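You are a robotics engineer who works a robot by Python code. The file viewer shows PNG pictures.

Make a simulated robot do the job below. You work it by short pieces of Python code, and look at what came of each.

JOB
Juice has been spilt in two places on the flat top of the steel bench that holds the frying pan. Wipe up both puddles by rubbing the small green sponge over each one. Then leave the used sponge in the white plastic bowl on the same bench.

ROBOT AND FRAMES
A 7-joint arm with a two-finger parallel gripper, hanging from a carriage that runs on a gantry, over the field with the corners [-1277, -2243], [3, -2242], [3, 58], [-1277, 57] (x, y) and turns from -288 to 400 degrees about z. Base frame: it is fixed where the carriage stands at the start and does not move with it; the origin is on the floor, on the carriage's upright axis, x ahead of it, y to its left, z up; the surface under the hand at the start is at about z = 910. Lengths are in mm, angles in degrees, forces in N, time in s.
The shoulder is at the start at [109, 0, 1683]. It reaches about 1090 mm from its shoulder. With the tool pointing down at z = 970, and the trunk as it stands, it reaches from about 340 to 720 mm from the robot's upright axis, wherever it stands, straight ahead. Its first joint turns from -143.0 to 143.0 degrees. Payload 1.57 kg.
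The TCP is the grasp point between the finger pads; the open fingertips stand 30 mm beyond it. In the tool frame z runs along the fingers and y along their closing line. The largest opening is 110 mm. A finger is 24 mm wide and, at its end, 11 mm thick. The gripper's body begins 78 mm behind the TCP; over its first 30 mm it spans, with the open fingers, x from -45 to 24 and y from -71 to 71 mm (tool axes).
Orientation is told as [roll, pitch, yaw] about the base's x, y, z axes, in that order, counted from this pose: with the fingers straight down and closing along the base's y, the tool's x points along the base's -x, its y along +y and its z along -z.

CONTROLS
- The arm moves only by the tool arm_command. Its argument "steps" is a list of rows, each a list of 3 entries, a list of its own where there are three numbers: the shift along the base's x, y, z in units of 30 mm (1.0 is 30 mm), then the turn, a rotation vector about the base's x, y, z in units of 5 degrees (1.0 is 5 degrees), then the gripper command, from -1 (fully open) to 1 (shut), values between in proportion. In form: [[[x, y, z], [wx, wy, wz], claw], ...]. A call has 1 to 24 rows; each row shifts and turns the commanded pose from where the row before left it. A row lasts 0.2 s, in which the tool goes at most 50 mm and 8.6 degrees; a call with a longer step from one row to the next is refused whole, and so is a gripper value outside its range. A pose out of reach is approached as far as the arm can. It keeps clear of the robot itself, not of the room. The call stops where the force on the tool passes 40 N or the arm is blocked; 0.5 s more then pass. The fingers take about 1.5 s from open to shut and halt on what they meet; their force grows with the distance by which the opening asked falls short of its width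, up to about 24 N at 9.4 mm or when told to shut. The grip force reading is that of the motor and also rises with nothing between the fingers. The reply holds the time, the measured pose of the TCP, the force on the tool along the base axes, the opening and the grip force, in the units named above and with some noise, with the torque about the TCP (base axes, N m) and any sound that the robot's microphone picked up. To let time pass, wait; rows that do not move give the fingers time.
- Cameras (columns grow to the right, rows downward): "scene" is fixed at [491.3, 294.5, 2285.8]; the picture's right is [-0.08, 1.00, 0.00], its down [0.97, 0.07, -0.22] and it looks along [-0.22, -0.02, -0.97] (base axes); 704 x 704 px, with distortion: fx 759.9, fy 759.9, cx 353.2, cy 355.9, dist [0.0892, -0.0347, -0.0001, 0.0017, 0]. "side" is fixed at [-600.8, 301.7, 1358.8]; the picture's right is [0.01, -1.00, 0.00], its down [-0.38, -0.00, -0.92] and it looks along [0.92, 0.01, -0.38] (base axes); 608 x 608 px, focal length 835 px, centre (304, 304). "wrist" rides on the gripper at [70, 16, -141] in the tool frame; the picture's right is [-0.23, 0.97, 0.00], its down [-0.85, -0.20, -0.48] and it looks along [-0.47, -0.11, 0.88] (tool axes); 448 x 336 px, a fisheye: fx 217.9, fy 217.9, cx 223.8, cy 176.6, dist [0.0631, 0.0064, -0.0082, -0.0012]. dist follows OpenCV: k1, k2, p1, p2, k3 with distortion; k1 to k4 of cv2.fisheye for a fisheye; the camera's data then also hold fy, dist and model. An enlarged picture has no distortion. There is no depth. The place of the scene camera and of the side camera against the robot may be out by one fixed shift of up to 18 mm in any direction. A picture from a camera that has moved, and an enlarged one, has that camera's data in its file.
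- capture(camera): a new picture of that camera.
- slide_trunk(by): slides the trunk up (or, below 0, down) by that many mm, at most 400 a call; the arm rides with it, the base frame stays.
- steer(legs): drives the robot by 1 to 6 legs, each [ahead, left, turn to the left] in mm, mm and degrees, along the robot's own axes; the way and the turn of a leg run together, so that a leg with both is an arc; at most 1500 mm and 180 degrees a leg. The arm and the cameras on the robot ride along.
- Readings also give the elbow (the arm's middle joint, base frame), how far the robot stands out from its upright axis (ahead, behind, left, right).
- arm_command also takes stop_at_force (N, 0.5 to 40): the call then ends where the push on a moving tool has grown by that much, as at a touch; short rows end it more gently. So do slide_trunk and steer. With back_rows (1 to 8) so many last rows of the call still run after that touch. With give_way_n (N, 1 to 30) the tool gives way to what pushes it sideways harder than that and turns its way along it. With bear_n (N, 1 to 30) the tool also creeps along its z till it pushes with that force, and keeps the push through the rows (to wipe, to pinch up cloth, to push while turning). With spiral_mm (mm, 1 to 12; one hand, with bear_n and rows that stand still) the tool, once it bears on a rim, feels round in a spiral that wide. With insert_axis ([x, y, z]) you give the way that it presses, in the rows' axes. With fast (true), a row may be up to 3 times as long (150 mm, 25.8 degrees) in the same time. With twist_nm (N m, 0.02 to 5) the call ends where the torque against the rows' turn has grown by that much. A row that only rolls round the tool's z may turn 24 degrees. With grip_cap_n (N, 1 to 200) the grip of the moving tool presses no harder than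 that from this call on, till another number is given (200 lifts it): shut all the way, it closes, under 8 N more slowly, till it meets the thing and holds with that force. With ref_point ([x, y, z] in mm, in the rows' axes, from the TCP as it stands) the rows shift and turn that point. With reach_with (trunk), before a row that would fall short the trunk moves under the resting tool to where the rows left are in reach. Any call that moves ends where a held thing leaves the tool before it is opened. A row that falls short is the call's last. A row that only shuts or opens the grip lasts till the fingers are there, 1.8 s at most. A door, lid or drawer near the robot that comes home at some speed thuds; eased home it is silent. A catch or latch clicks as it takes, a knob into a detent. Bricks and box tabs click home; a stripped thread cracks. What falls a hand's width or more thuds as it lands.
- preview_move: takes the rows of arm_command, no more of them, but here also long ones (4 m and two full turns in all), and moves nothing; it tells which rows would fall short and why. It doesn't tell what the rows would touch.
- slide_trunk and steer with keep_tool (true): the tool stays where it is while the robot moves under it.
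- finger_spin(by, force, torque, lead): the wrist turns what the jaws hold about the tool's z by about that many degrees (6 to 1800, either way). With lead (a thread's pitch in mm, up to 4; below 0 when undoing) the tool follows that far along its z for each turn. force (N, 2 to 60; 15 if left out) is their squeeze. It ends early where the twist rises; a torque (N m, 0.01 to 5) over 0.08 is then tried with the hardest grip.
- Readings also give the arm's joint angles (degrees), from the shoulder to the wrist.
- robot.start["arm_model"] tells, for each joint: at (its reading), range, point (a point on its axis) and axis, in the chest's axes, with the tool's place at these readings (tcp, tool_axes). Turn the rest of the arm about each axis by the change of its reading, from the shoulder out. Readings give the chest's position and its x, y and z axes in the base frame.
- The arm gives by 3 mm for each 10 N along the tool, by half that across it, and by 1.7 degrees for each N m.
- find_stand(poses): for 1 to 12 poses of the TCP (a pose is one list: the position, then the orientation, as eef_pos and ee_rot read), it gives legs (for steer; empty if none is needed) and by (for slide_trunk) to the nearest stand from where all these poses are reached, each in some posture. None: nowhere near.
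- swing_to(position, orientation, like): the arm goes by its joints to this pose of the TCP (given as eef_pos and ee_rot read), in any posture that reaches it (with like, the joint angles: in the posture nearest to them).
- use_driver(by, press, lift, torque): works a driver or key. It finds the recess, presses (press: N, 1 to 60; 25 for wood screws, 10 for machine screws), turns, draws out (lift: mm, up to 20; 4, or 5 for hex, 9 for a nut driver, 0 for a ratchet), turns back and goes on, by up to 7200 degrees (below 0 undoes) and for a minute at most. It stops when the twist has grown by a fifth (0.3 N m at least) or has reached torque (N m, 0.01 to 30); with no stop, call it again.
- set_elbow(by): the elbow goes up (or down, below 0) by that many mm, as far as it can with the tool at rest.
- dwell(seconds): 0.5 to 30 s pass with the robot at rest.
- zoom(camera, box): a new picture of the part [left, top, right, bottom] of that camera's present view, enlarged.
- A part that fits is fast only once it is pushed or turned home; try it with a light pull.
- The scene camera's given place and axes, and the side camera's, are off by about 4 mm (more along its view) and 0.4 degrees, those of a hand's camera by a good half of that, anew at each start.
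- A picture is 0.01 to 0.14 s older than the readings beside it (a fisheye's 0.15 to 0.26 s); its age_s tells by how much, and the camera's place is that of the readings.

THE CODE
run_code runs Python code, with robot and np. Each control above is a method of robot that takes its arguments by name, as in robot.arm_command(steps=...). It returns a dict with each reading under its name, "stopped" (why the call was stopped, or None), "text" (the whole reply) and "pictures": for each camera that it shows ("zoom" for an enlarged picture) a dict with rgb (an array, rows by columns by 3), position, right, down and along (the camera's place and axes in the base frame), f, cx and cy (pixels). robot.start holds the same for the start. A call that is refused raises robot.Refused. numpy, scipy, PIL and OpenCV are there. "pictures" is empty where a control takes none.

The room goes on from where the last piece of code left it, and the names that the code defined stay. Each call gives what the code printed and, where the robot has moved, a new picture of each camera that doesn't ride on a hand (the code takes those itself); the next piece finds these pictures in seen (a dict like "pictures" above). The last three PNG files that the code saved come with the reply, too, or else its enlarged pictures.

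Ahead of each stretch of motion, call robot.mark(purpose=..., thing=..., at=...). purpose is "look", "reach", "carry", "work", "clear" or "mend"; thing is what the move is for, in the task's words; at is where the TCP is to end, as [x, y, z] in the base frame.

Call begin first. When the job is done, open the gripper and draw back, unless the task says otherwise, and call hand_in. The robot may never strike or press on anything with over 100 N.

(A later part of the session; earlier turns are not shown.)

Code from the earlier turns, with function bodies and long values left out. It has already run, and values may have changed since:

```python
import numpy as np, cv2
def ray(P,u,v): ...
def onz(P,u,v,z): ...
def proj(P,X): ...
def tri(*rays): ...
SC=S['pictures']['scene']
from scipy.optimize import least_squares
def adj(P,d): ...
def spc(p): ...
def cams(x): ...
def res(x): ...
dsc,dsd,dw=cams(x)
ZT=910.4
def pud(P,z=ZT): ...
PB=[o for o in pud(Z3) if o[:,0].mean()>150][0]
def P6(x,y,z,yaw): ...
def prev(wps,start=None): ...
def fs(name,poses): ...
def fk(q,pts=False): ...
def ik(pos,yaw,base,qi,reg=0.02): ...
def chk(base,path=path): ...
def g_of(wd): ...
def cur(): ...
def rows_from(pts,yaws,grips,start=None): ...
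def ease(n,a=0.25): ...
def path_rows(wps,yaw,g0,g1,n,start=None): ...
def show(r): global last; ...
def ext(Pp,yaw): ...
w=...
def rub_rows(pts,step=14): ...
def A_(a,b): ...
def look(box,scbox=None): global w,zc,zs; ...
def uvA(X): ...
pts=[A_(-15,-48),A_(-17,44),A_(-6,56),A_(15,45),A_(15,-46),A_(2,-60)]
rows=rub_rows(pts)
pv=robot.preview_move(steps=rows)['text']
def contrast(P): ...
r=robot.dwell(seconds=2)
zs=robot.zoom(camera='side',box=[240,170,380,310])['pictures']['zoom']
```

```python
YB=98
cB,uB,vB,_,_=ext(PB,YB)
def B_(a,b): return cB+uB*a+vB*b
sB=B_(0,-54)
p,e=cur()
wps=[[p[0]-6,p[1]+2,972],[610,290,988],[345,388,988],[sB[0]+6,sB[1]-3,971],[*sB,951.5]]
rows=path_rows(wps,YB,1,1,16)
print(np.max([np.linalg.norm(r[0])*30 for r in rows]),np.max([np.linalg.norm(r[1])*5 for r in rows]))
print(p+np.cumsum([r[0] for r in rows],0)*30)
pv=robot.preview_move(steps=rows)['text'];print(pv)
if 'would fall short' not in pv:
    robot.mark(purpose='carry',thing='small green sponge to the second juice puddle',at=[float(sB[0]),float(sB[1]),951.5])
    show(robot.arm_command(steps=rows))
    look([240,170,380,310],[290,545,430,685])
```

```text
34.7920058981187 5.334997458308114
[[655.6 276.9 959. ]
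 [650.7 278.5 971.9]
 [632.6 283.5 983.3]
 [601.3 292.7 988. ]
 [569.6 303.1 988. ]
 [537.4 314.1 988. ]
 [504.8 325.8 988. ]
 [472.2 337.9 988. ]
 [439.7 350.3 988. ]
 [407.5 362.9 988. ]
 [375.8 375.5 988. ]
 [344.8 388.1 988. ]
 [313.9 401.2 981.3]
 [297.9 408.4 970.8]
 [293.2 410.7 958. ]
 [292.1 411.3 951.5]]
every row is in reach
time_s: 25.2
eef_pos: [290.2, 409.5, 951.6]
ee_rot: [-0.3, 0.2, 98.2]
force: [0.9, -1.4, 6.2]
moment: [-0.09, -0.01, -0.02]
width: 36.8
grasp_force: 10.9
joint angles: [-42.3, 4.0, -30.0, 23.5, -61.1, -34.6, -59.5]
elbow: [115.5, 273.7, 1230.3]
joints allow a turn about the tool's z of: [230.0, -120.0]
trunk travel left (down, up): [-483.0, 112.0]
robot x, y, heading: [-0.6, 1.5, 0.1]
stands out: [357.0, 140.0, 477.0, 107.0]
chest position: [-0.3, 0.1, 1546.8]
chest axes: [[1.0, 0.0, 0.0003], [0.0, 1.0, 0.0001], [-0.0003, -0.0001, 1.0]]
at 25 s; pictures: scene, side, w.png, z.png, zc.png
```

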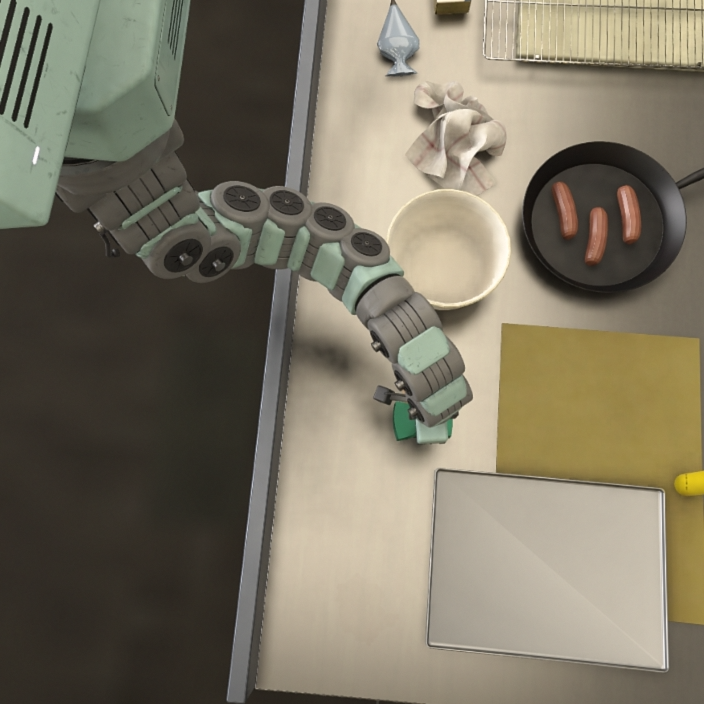

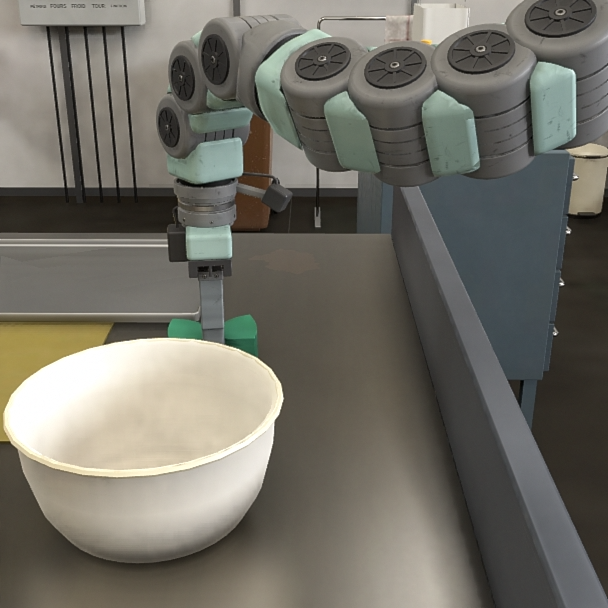

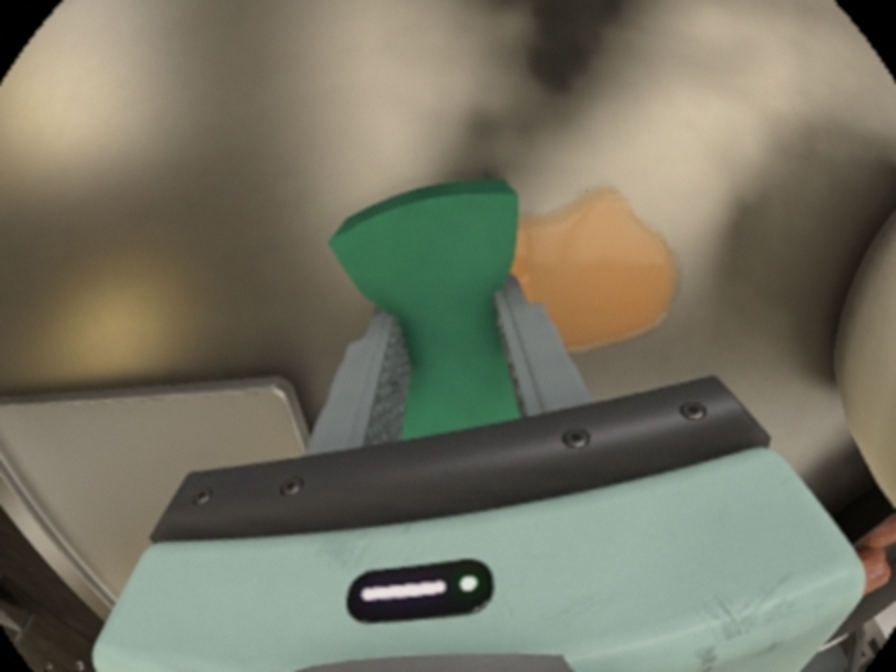

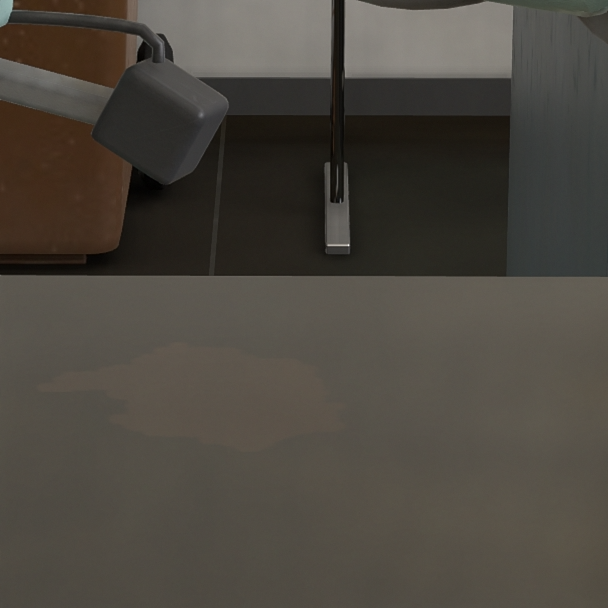

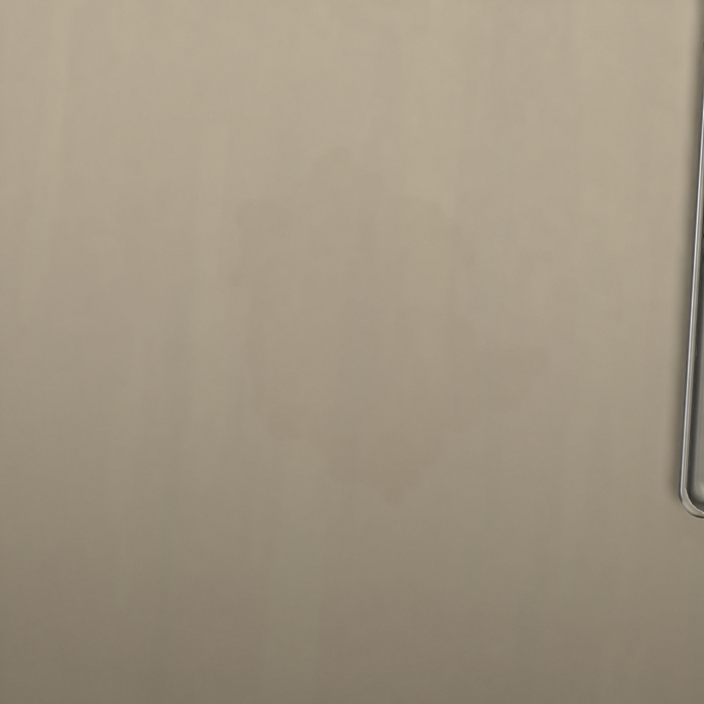

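```python
pts=[B_(-3,44),B_(2,52),B_(7,42),B_(7,-52),B_(0,-63)]
rows=rub_rows(pts,13);print(len(rows),pts)
pv=robot.preview_move(steps=rows)['text'];print(pv)
if 'would fall short' not in pv:
    robot.mark(purpose='work',thing='wipe the second juice puddle with the sponge',at=[float(pts[-1][0]),float(pts[-1][1]),951.5])
    show(robot.arm_command(steps=rows,bear_n=4.5))
    look(None,[350,320,500,470])
```

```text
20 [array([195.5, 394.7]), array([186.8, 398.5]), array([196. , 404.9]), array([289.1, 417.9]), array([301. , 412.5])]
every row is in reach
time_s: 29.7
eef_pos: [300.7, 414.1, 951.8]
ee_rot: [-0.2, 0.0, 98.1]
force: [-2.4, 0.8, 4.7]
moment: [0.03, 0.07, -0.03]
width: 36.7
grasp_force: 10.3
joint angles: [-41.7, 4.5, -28.6, 23.3, -58.0, -35.1, -59.3]
elbow: [129.9, 273.8, 1225.8]
joints allow a turn about the tool's z of: [230.0, -120.0]
trunk travel left (down, up): [-483.0, 112.0]
robot x, y, heading: [-0.6, 1.5, 0.1]
stands out: [368.0, 140.0, 480.0, 107.0]
chest position: [-0.6, 0.2, 1546.7]
chest axes: [[1.0, 0.0, -0.0002], [0.0, 1.0, 0.0003], [0.0002, -0.0003, 1.0]]
at 30 s; pictures: scene, side, w.png, zc.png
```

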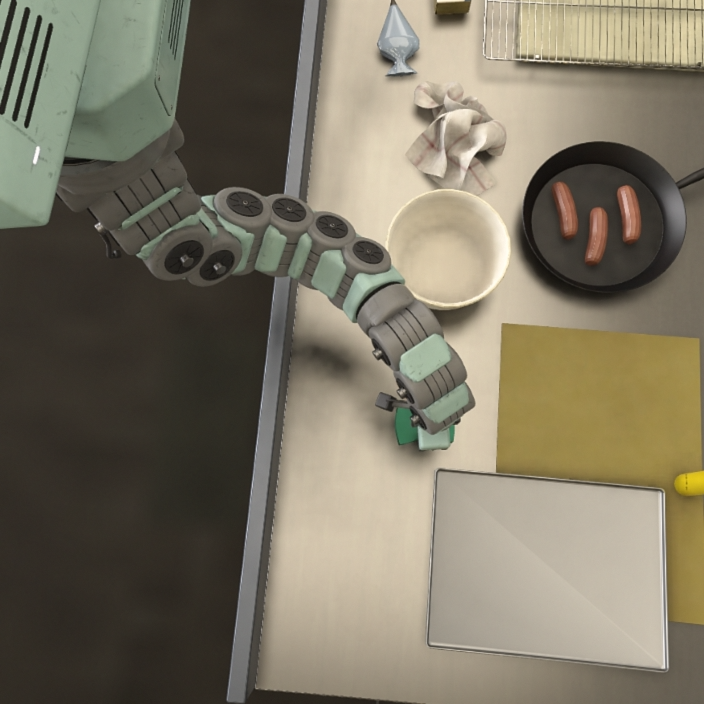

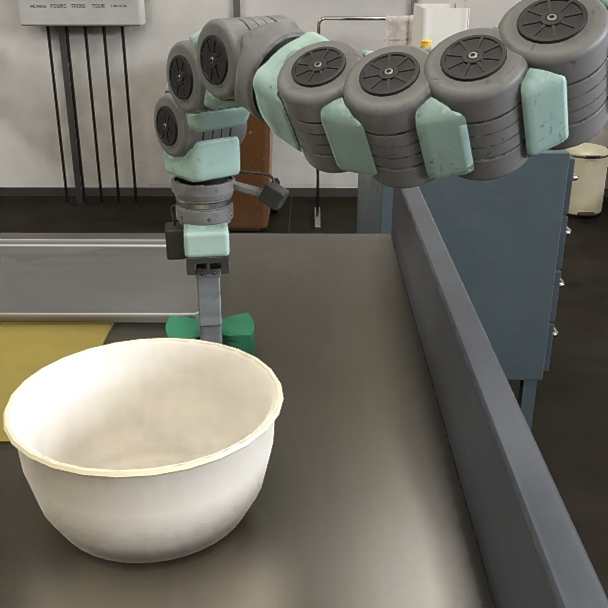

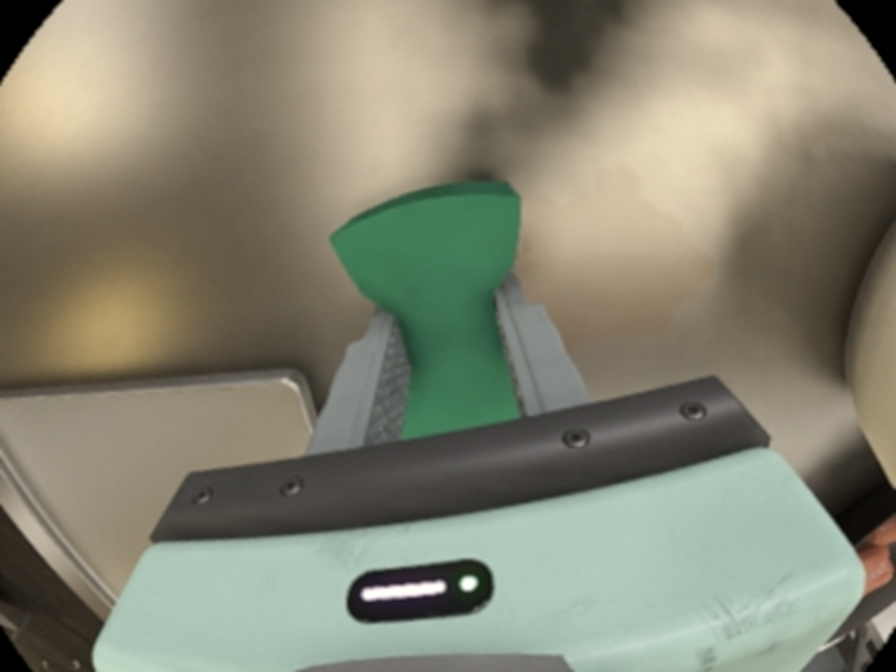

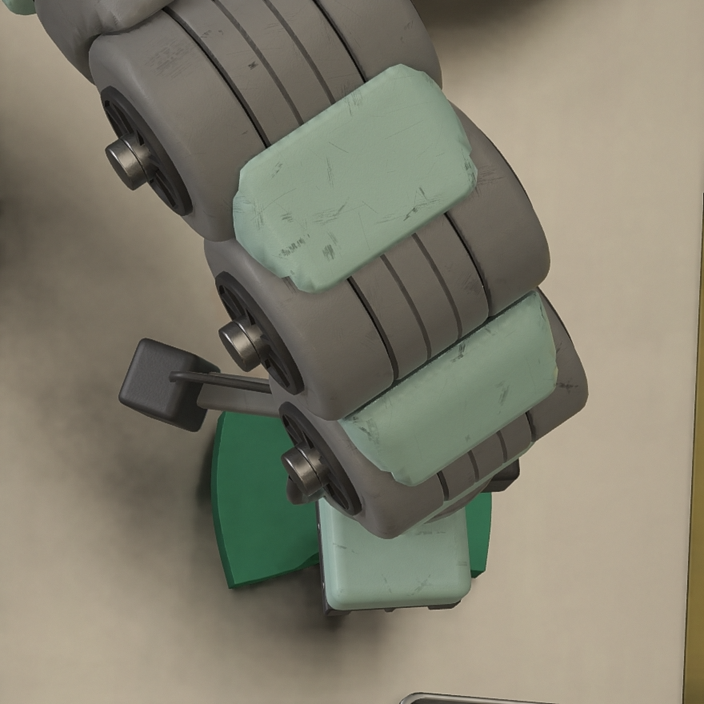

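```python
Wn=w['pictures']['wrist']
for q in ((620,168),(708,262),(665,332),(575,345)):
    X=onz(Wn,q[0]/2,q[1]/2,ZT)[:2]; print(X,(X-cB)@uB,(X-cB)@vB)
pts=[B_(-12,-52),B_(-12,44),B_(0,52),B_(11,44),B_(9,-50)]
rows=rub_rows(pts,14);print(len(rows),pts)
pv=robot.preview_move(steps=rows)['text'];print(pv)
if 'would fall short' not in pv:
    robot.mark(purpose='work',thing='wipe the second juice puddle with the sponge',at=[float(pts[-1][0]),float(pts[-1][1]),951.5])
    show(robot.arm_command(steps=rows,bear_n=4.5))
    look([0,310,300,580],[370,170,530,330])
```

```text
[223. 359.] -42.19364709760896 21.65216243002608
[175.3 402.2] 7.307617320073516 62.94809810414004
[193.9 438. ] 40.15327539030312 39.55341417263265
[240.9 441.5] 37.012538037095105 -7.530366604270789
19 [array([291.8, 399.1]), array([196.7, 385.8]), array([187.1, 396.5]), array([193.5, 408.5]), array([286.9, 419.6])]
every row is in reach
time_s: 33.9
eef_pos: [286.3, 419.6, 952.1]
ee_rot: [-0.1, 0.1, 98.1]
force: [-1.3, 0.3, 4.6]
moment: [0.0, 0.11, 0.0]
width: 36.7
grasp_force: 10.9
joint angles: [-44.5, 4.6, -28.0, 23.5, -57.1, -35.3, -57.1]
elbow: [119.6, 276.2, 1224.7]
joints allow a turn about the tool's z of: [230.0, -120.0]
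trunk travel left (down, up): [-483.0, 112.0]
robot x, y, heading: [-0.5, 1.5, 0.1]
stands out: [353.0, 140.0, 486.0, 107.0]
chest position: [-0.4, 0.1, 1546.7]
chest axes: [[1.0, 0.0, 0.0001], [0.0, 1.0, 0.0002], [-0.0001, -0.0002, 1.0]]
at 34 s; pictures: scene, side, w.png, z.png, zc.png
```

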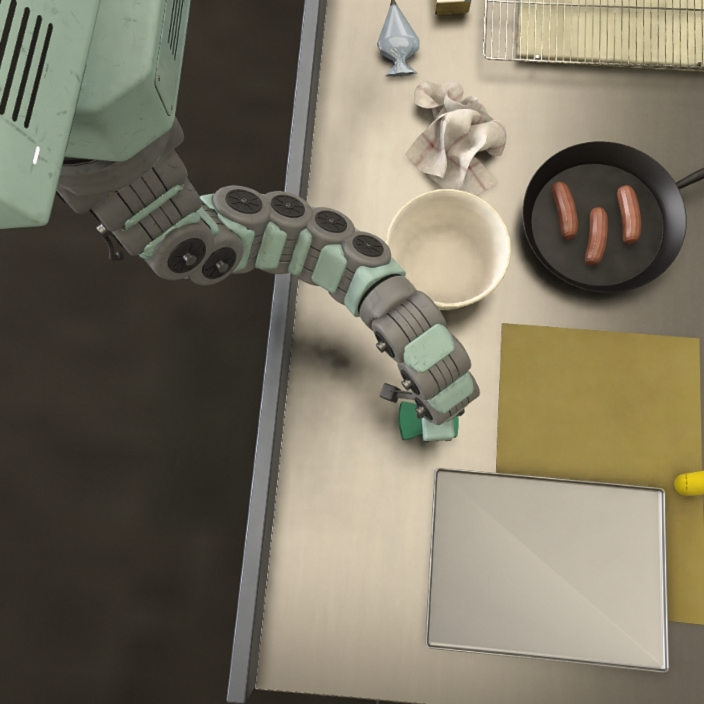

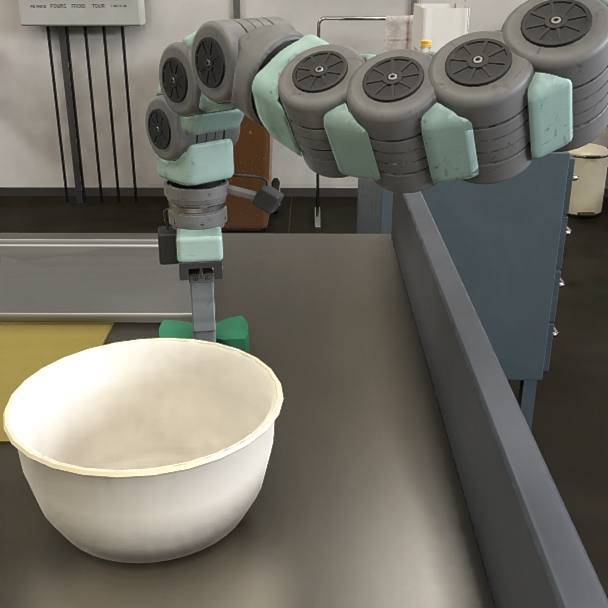

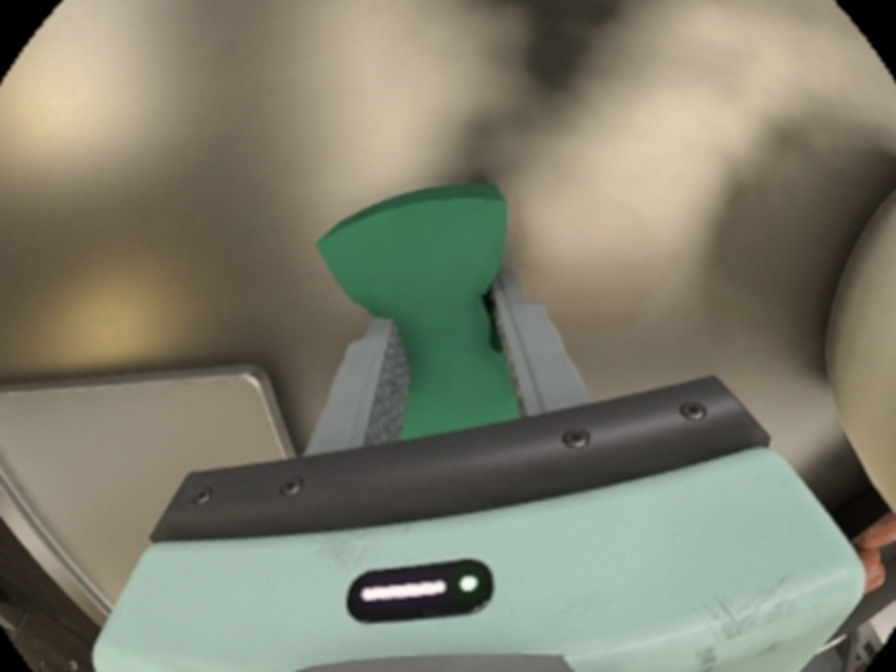

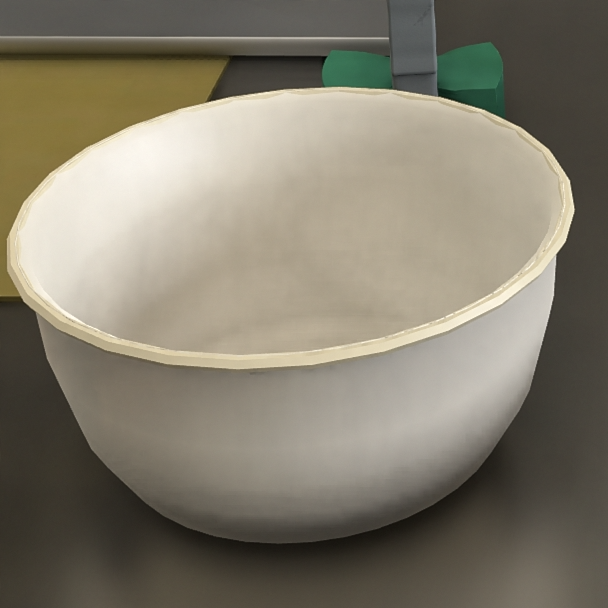

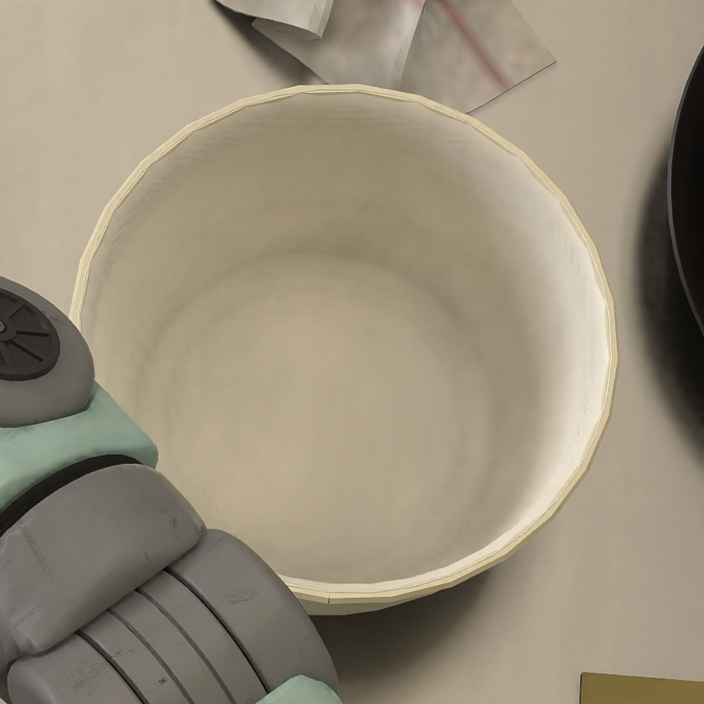

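```python
ps=[(358,84),(210,115),(100,222),(520,152),(590,245),(618,360),(585,475),(490,565),(330,603)]
pd_=[(340,87),(150,120),(40,185),(7,250),(480,112),(560,160),(574,205),(520,280),(400,340),(230,363),(80,330)]
def rr(b):
    r=[np.linalg.norm(onz(adj(zc,dsc),*q,b[2])[:2]-b[:2])-b[3] for q in ps]
    r+=[np.linalg.norm(onz(adj(zs,dsd),*q,b[2])[:2]-b[:2])-b[3] for q in pd_]
    return r
sb=least_squares(rr,[0,428,1018,109]);print(sb.x,sb.fun)
bx,by=sb.x[:2]
p,e=cur()
for zt in (1085,1078):
    wps=[[p[0]-4,p[1]+2,985],[235,432,zt-30],[160,440,zt-2],[bx,by,zt]]
    rows=path_rows(wps,110,1,1,14)
    print(robot.preview_move(steps=rows)['text'])
```

```text
[  -0.9  429.5 1017.9  109.4] [ 0.2 -0.1  0.2 -1.9 -3.2 -1.6 -1.  -1.3  0.6  1.6  1.5  1.8  2.8 -2.3
  0.5  0.5 -1.5  0.6  1.9  0.7]
every row is in reach
every row is in reach
at 34 s; pictures: scene, side
```

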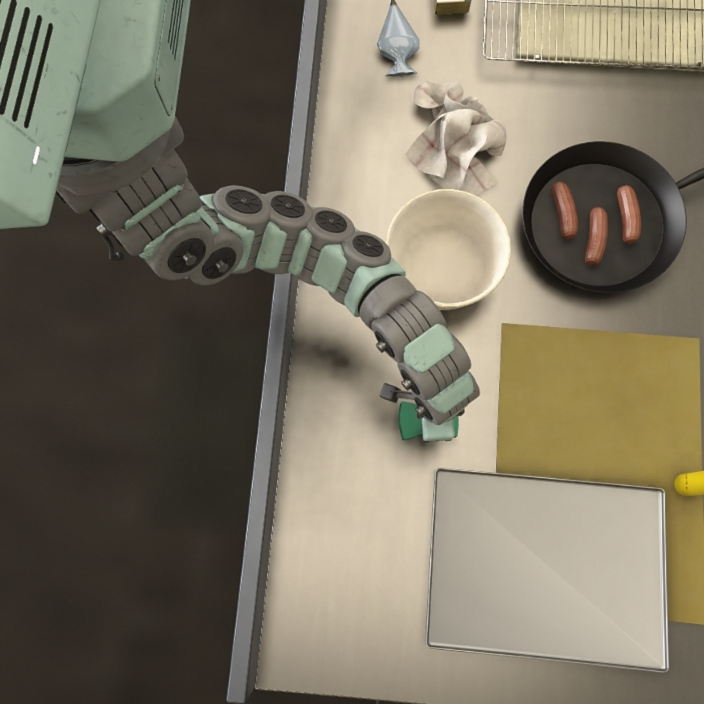

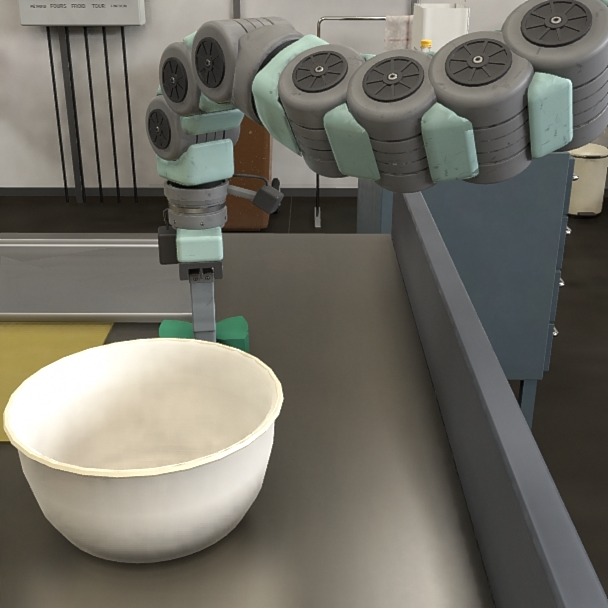

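```python
p,e=cur();zt=1086
wps=[[p[0]-4,p[1]+2,985],[235,432,zt-28],[160,440,zt-1],[55,434,zt],[8,430,1055],[bx,by,1010],[bx,by,970]]
rows=path_rows(wps,110,1,1,19)
print(np.max([np.linalg.norm(r[0])*30 for r in rows]))
print(p+np.cumsum([r[0] for r in rows],0)*30)
pv=robot.preview_move(steps=rows)['text'];print(pv)
if 'would fall short' not in pv:
    robot.mark(purpose='carry',thing='used sponge into the white plastic bowl',at=[float(bx),float(by),958])
    show(robot.arm_command(steps=rows))
    look([0,250,330,580],[340,320,500,480])
```

```text
32.3434438014957
[[ 286.2  419.8  957.1]
 [ 285.1  420.4  968.6]
 [ 282.2  421.7  985.6]
 [ 274.2  424.1 1008.6]
 [ 257.5  427.9 1035.7]
 [ 236.8  431.7 1056.7]
 [ 212.   435.5 1071.1]
 [ 181.8  439.  1081.9]
 [ 151.5  439.9 1085.2]
 [ 120.5  438.7 1085.6]
 [  89.2  436.6 1085.9]
 [  59.6  434.3 1086. ]
 [  30.   431.9 1077.2]
 [   8.2  430.  1055.4]
 [   0.6  429.6 1027.6]
 [  -0.9  429.5 1003. ]
 [  -0.9  429.5  985.7]
 [  -0.9  429.5  974.6]
 [  -0.9  429.5  970. ]]
every row is in reach
time_s: 38.0
eef_pos: [0.9, 428.2, 967.4]
ee_rot: [-0.1, 0.1, 109.8]
force: [0.8, -0.4, 0.0]
moment: [-0.02, 0.01, 0.01]
width: 36.3
grasp_force: 9.2
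joint angles: [-83.0, 4.2, -30.1, 24.8, -62.4, -35.6, -35.1]
elbow: [-58.5, 217.6, 1238.7]
joints allow a turn about the tool's z of: [200.0, -140.0]
trunk travel left (down, up): [-483.0, 112.0]
robot x, y, heading: [-0.6, 1.5, 0.1]
stands out: [315.0, 140.0, 491.0, 100.0]
chest position: [-0.5, -0.0, 1546.6]
chest axes: [[1.0, 0.0, 0.0], [0.0, 1.0, 0.0], [0.0, 0.0, 1.0]]
at 38 s; pictures: scene, side, w.png, z.png, zc.png
```

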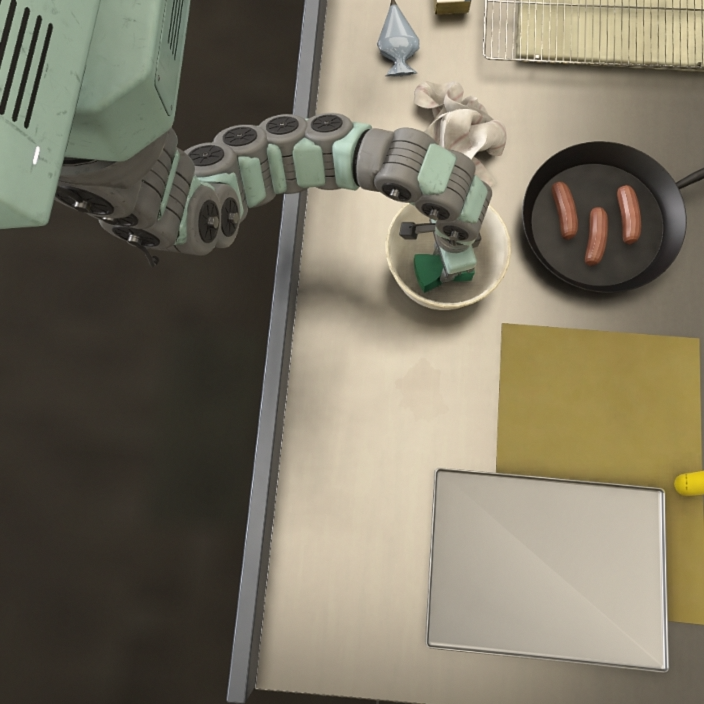

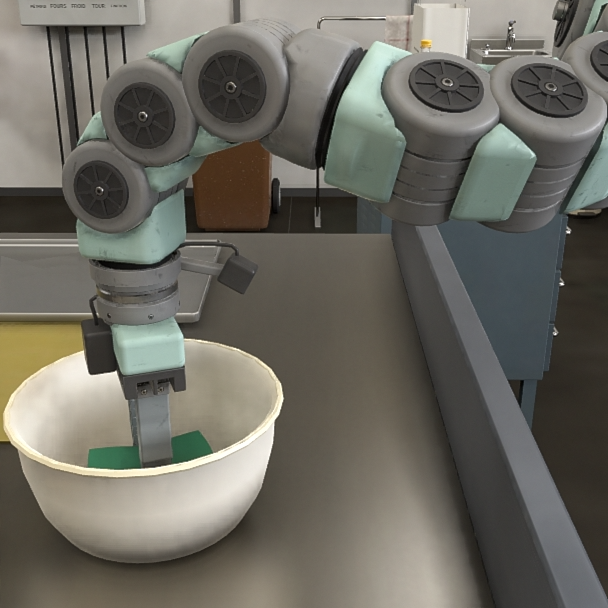

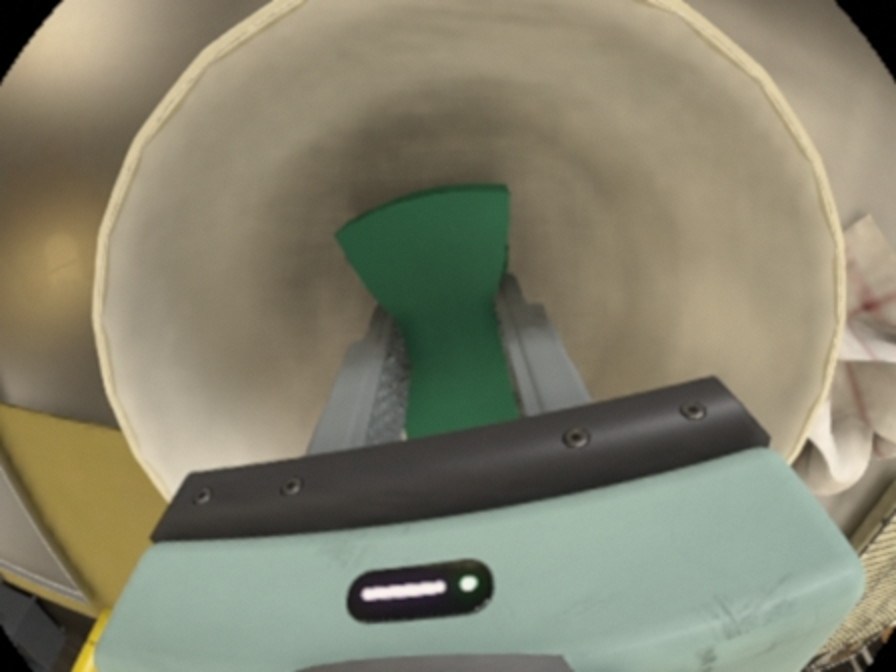

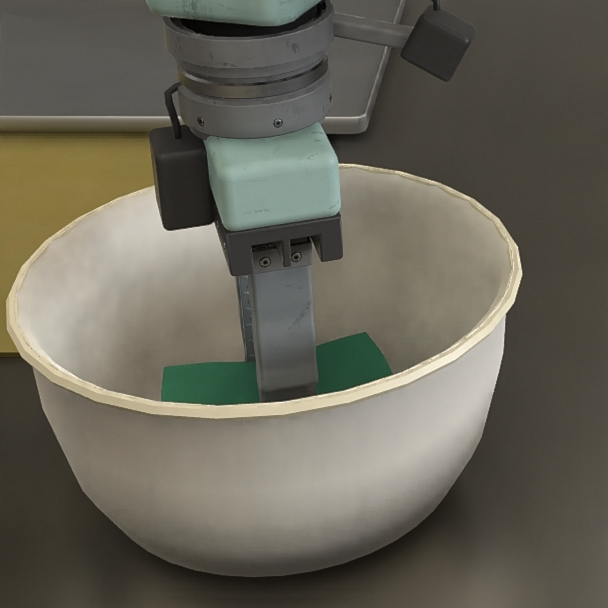

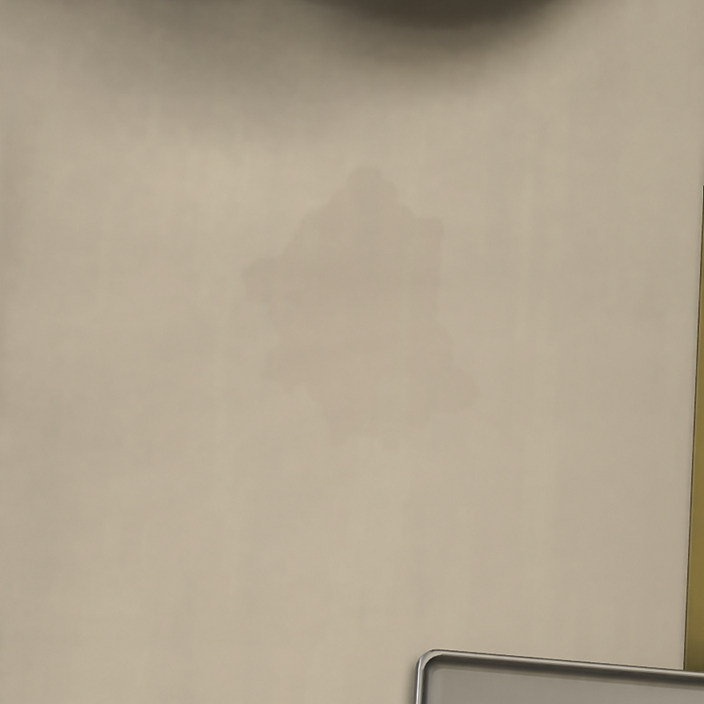

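```python
robot.mark(purpose='carry',thing='used sponge into the white plastic bowl',at=[0,429,958])
show(robot.arm_command(steps=[[[0,0,-0.11],[0,0,0],1]]*3,stop_at_force=2.5))
robot.mark(purpose='clear',thing='let go of the sponge in the white plastic bowl',at=[0,429,1100])
show(robot.arm_command(steps=[[[0,0,0],[0,0,0],g_of(84)]]))
look([0,250,330,580])
```

```text
time_s: 39.4
eef_pos: [-0.3, 429.7, 962.2]
ee_rot: [-0.1, 0.1, 109.8]
force: [-0.5, 0.2, 1.9]
moment: [0.0, 0.03, 0.01]
width: 36.4
grasp_force: 9.1
joint angles: [-82.4, 4.0, -30.0, 24.5, -61.9, -35.3, -34.6]
elbow: [-59.7, 221.0, 1235.0]
joints allow a turn about the tool's z of: [200.0, -140.0]
trunk travel left (down, up): [-483.0, 112.0]
robot x, y, heading: [-0.6, 1.5, 0.1]
stands out: [315.0, 140.0, 491.0, 100.0]
chest position: [-0.5, -0.0, 1546.6]
chest axes: [[1.0, 0.0, 0.0], [0.0, 1.0, 0.0001], [0.0, -0.0001, 1.0]]
stopped in row 3: the force on the tool changed by as much as was asked; the commanded pose now lies on the row's line, as far along as the tool got
time_s: 40.4
eef_pos: [0.3, 426.7, 961.7]
ee_rot: [-0.1, 0.1, 109.8]
force: [0.1, -0.4, 0.9]
mean force: [0.15, 0.0, 0.42]
moment: [0.0, -0.01, -0.02]
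width: 84.0
grasp_force: 0.1
joint angles: [-82.4, 4.0, -30.0, 24.5, -61.9, -35.3, -34.7]
elbow: [-56.0, 218.1, 1236.7]
joints allow a turn about the tool's z of: [200.0, -140.0]
trunk travel left (down, up): [-483.0, 112.0]
robot x, y, heading: [-0.6, 1.5, 0.1]
stands out: [315.0, 140.0, 490.0, 100.0]
chest position: [-0.5, -0.0, 1546.6]
chest axes: [[1.0, 0.0, 0.0], [0.0, 1.0, 0.0], [0.0, 0.0, 1.0]]
at 40 s; pictures: scene, side, w.png, z.png
```

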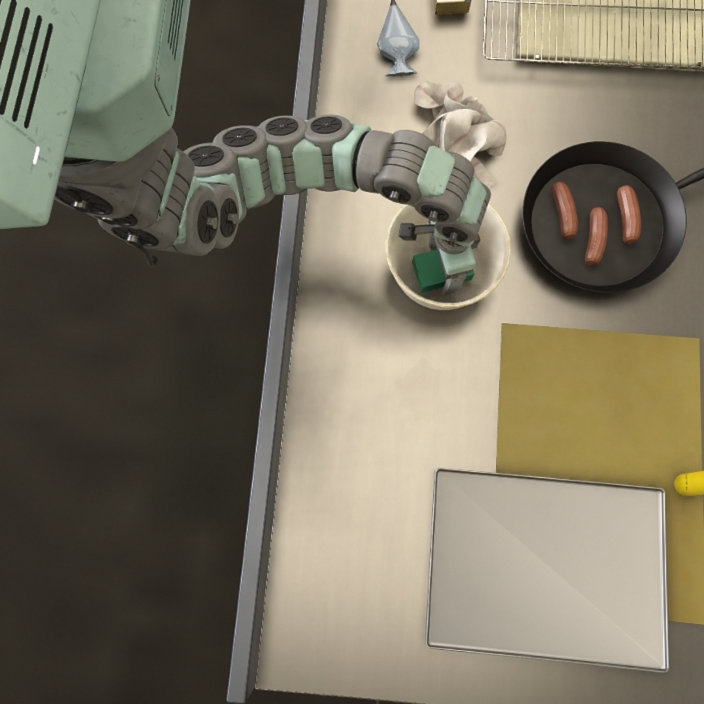

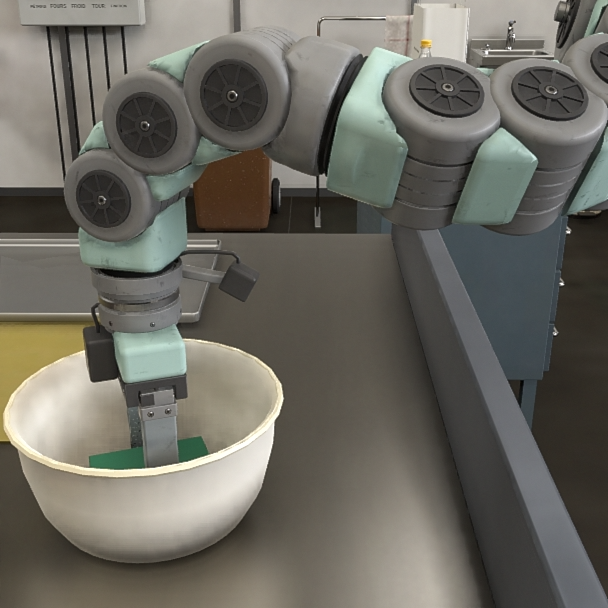

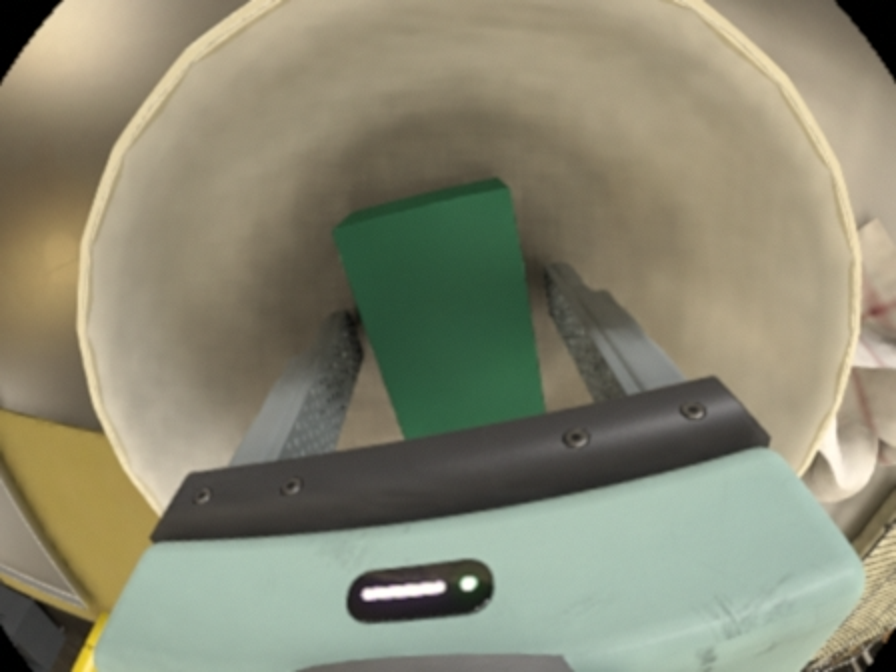

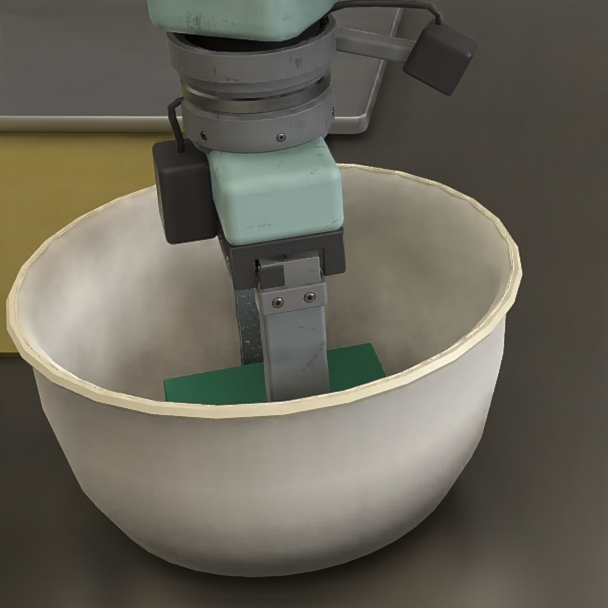

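```python
for zt,yt in ((1125,440),(1110,440),(1095,435),(1085,430)):
    rows=path_rows([[0,428,1020],[0,yt,zt]],109.8,g_of(84),-1,8)
    pv=robot.preview_move(steps=rows)['text'];print(zt,pv)
    if 'would fall short' not in pv:
        robot.mark(purpose='clear',thing='draw back from the white plastic bowl',at=[0,yt,zt])
        show(robot.arm_command(steps=rows));break
look([200,200,420,360],[270,330,530,690])
print(np.abs(robot.capture(camera='scene')['pictures']['scene']['rgb'].astype(int)-SC['rgb'])[:,520:].mean())
```

```text
1125 would fall short: row 6, 7 (row 6: joint 3, 6 at its end (1 is at the shoulder); short by 10.0 mm and 0.0 degrees; the last pose is in reach with the trunk moved by 50.0 mm; with reach_with the robot looks for a place from which the rows are in reach)
1110 would fall short: row 7 (row 7: joint 3, 6 at its end (1 is at the shoulder); short by 17.0 mm and 0.0 degrees; the last pose is in reach with the trunk moved by 50.0 mm; with reach_with the robot looks for a place from which the rows are in reach)
1095 would fall short: row 8 (row 8: joint 3, 6 at its end (1 is at the shoulder); short by 8.0 mm and 0.0 degrees; the last pose is in reach with the trunk moved by 50.0 mm; with reach_with the robot looks for a place from which the rows are in reach)
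1085 every row is in reach
time_s: 42.4
eef_pos: [0.3, 430.4, 1084.1]
ee_rot: [0.2, 0.1, 109.8]
force: [-0.2, 0.4, 1.3]
moment: [0.01, 0.0, 0.0]
width: 108.9
grasp_force: 0.1
joint angles: [-89.6, 7.9, -35.5, 27.8, -81.2, -39.7, -43.3]
elbow: [-82.6, 235.7, 1321.3]
joints allow a turn about the tool's z of: [210.0, -120.0]
trunk travel left (down, up): [-483.0, 112.0]
robot x, y, heading: [-0.6, 1.5, 0.1]
stands out: [315.0, 155.0, 495.0, 100.0]
chest position: [-0.5, -0.0, 1546.6]
chest axes: [[1.0, 0.0, 0.0], [0.0, 1.0, 0.0], [0.0, 0.0, 1.0]]
1.1376168272397893
at 42 s; pictures: scene, side, w.png, z.png, zc.png
```

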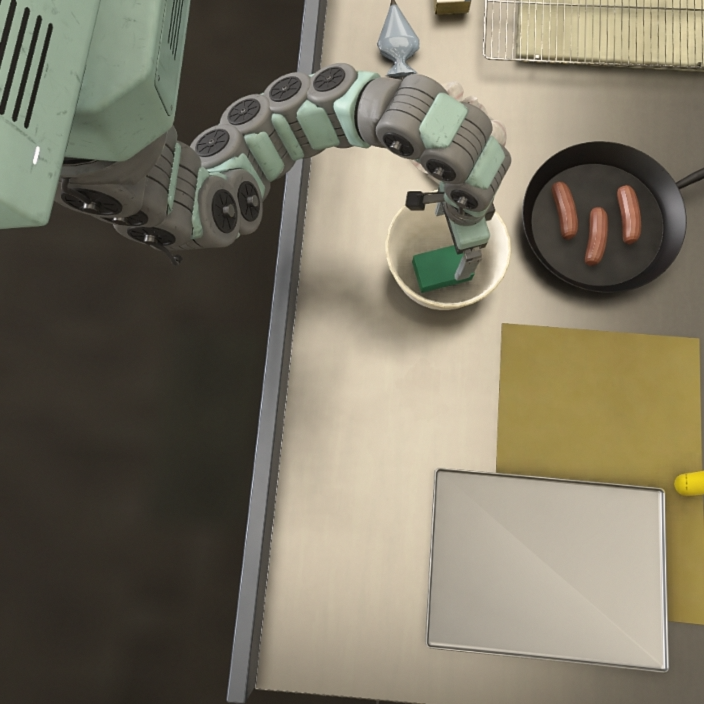

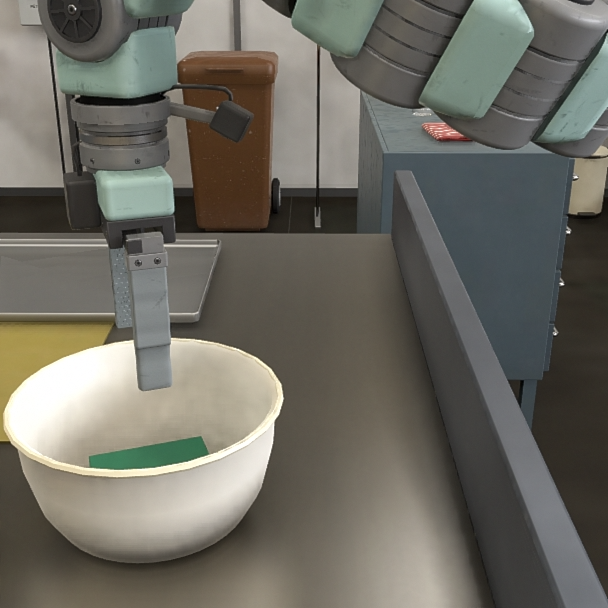

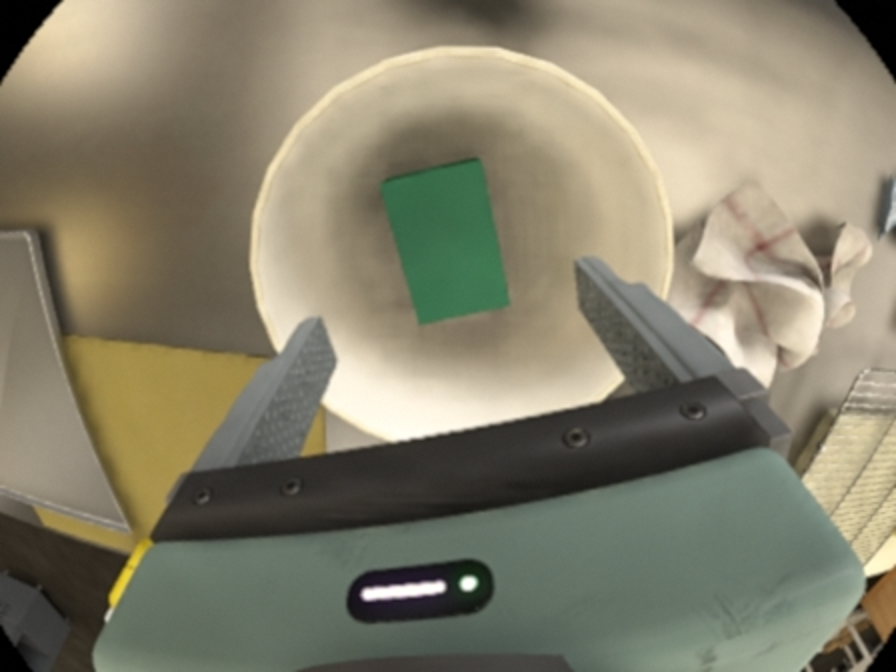

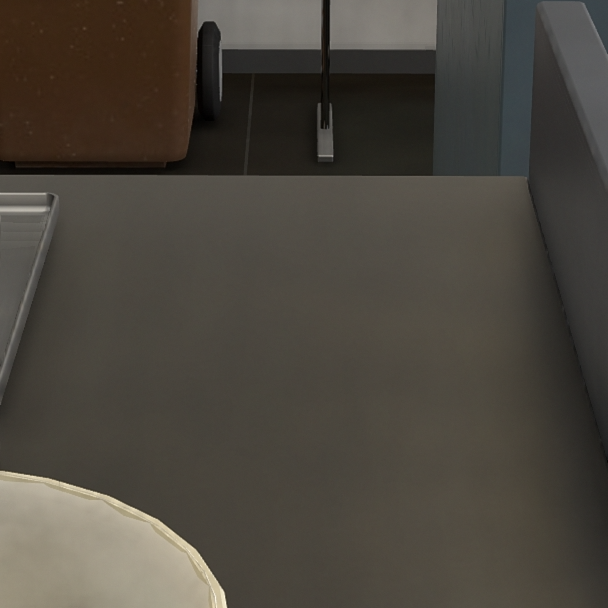

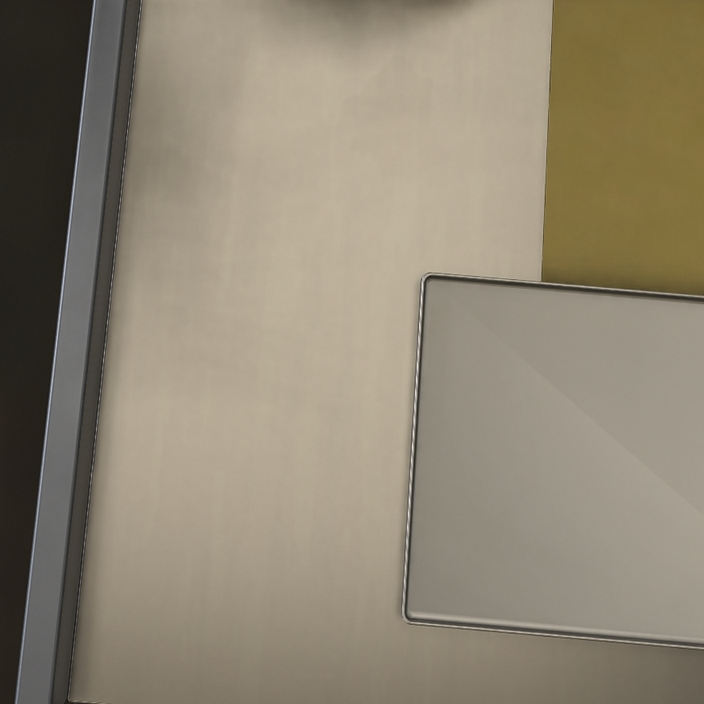

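```python
robot.mark(purpose='clear',thing='draw back from the white plastic bowl',at=[0,430,1154])
show(robot.slide_trunk(by=70))
look(None,[330,180,530,460])
```

```text
time_s: 43.8
eef_pos: [0.2, 430.9, 1153.8]
ee_rot: [0.1, 0.0, 109.8]
force: [0.3, -0.2, 0.2]
moment: [0.01, -0.02, 0.02]
width: 108.9
grasp_force: 0.0
joint angles: [-89.0, 7.9, -36.2, 27.7, -82.4, -39.5, -43.4]
elbow: [-85.4, 233.0, 1392.8]
trunk travel left (down, up): [-553.0, 42.0]
robot x, y, heading: [-0.6, 1.5, 0.1]
stands out: [315.0, 155.0, 496.0, 100.0]
chest position: [-0.2, -0.4, 1611.3]
chest axes: [[1.0, 0.0, 0.0], [0.0, 1.0, 0.0], [0.0, 0.0, 1.0]]
at 44 s; pictures: scene, side, w.png, zc.png
```

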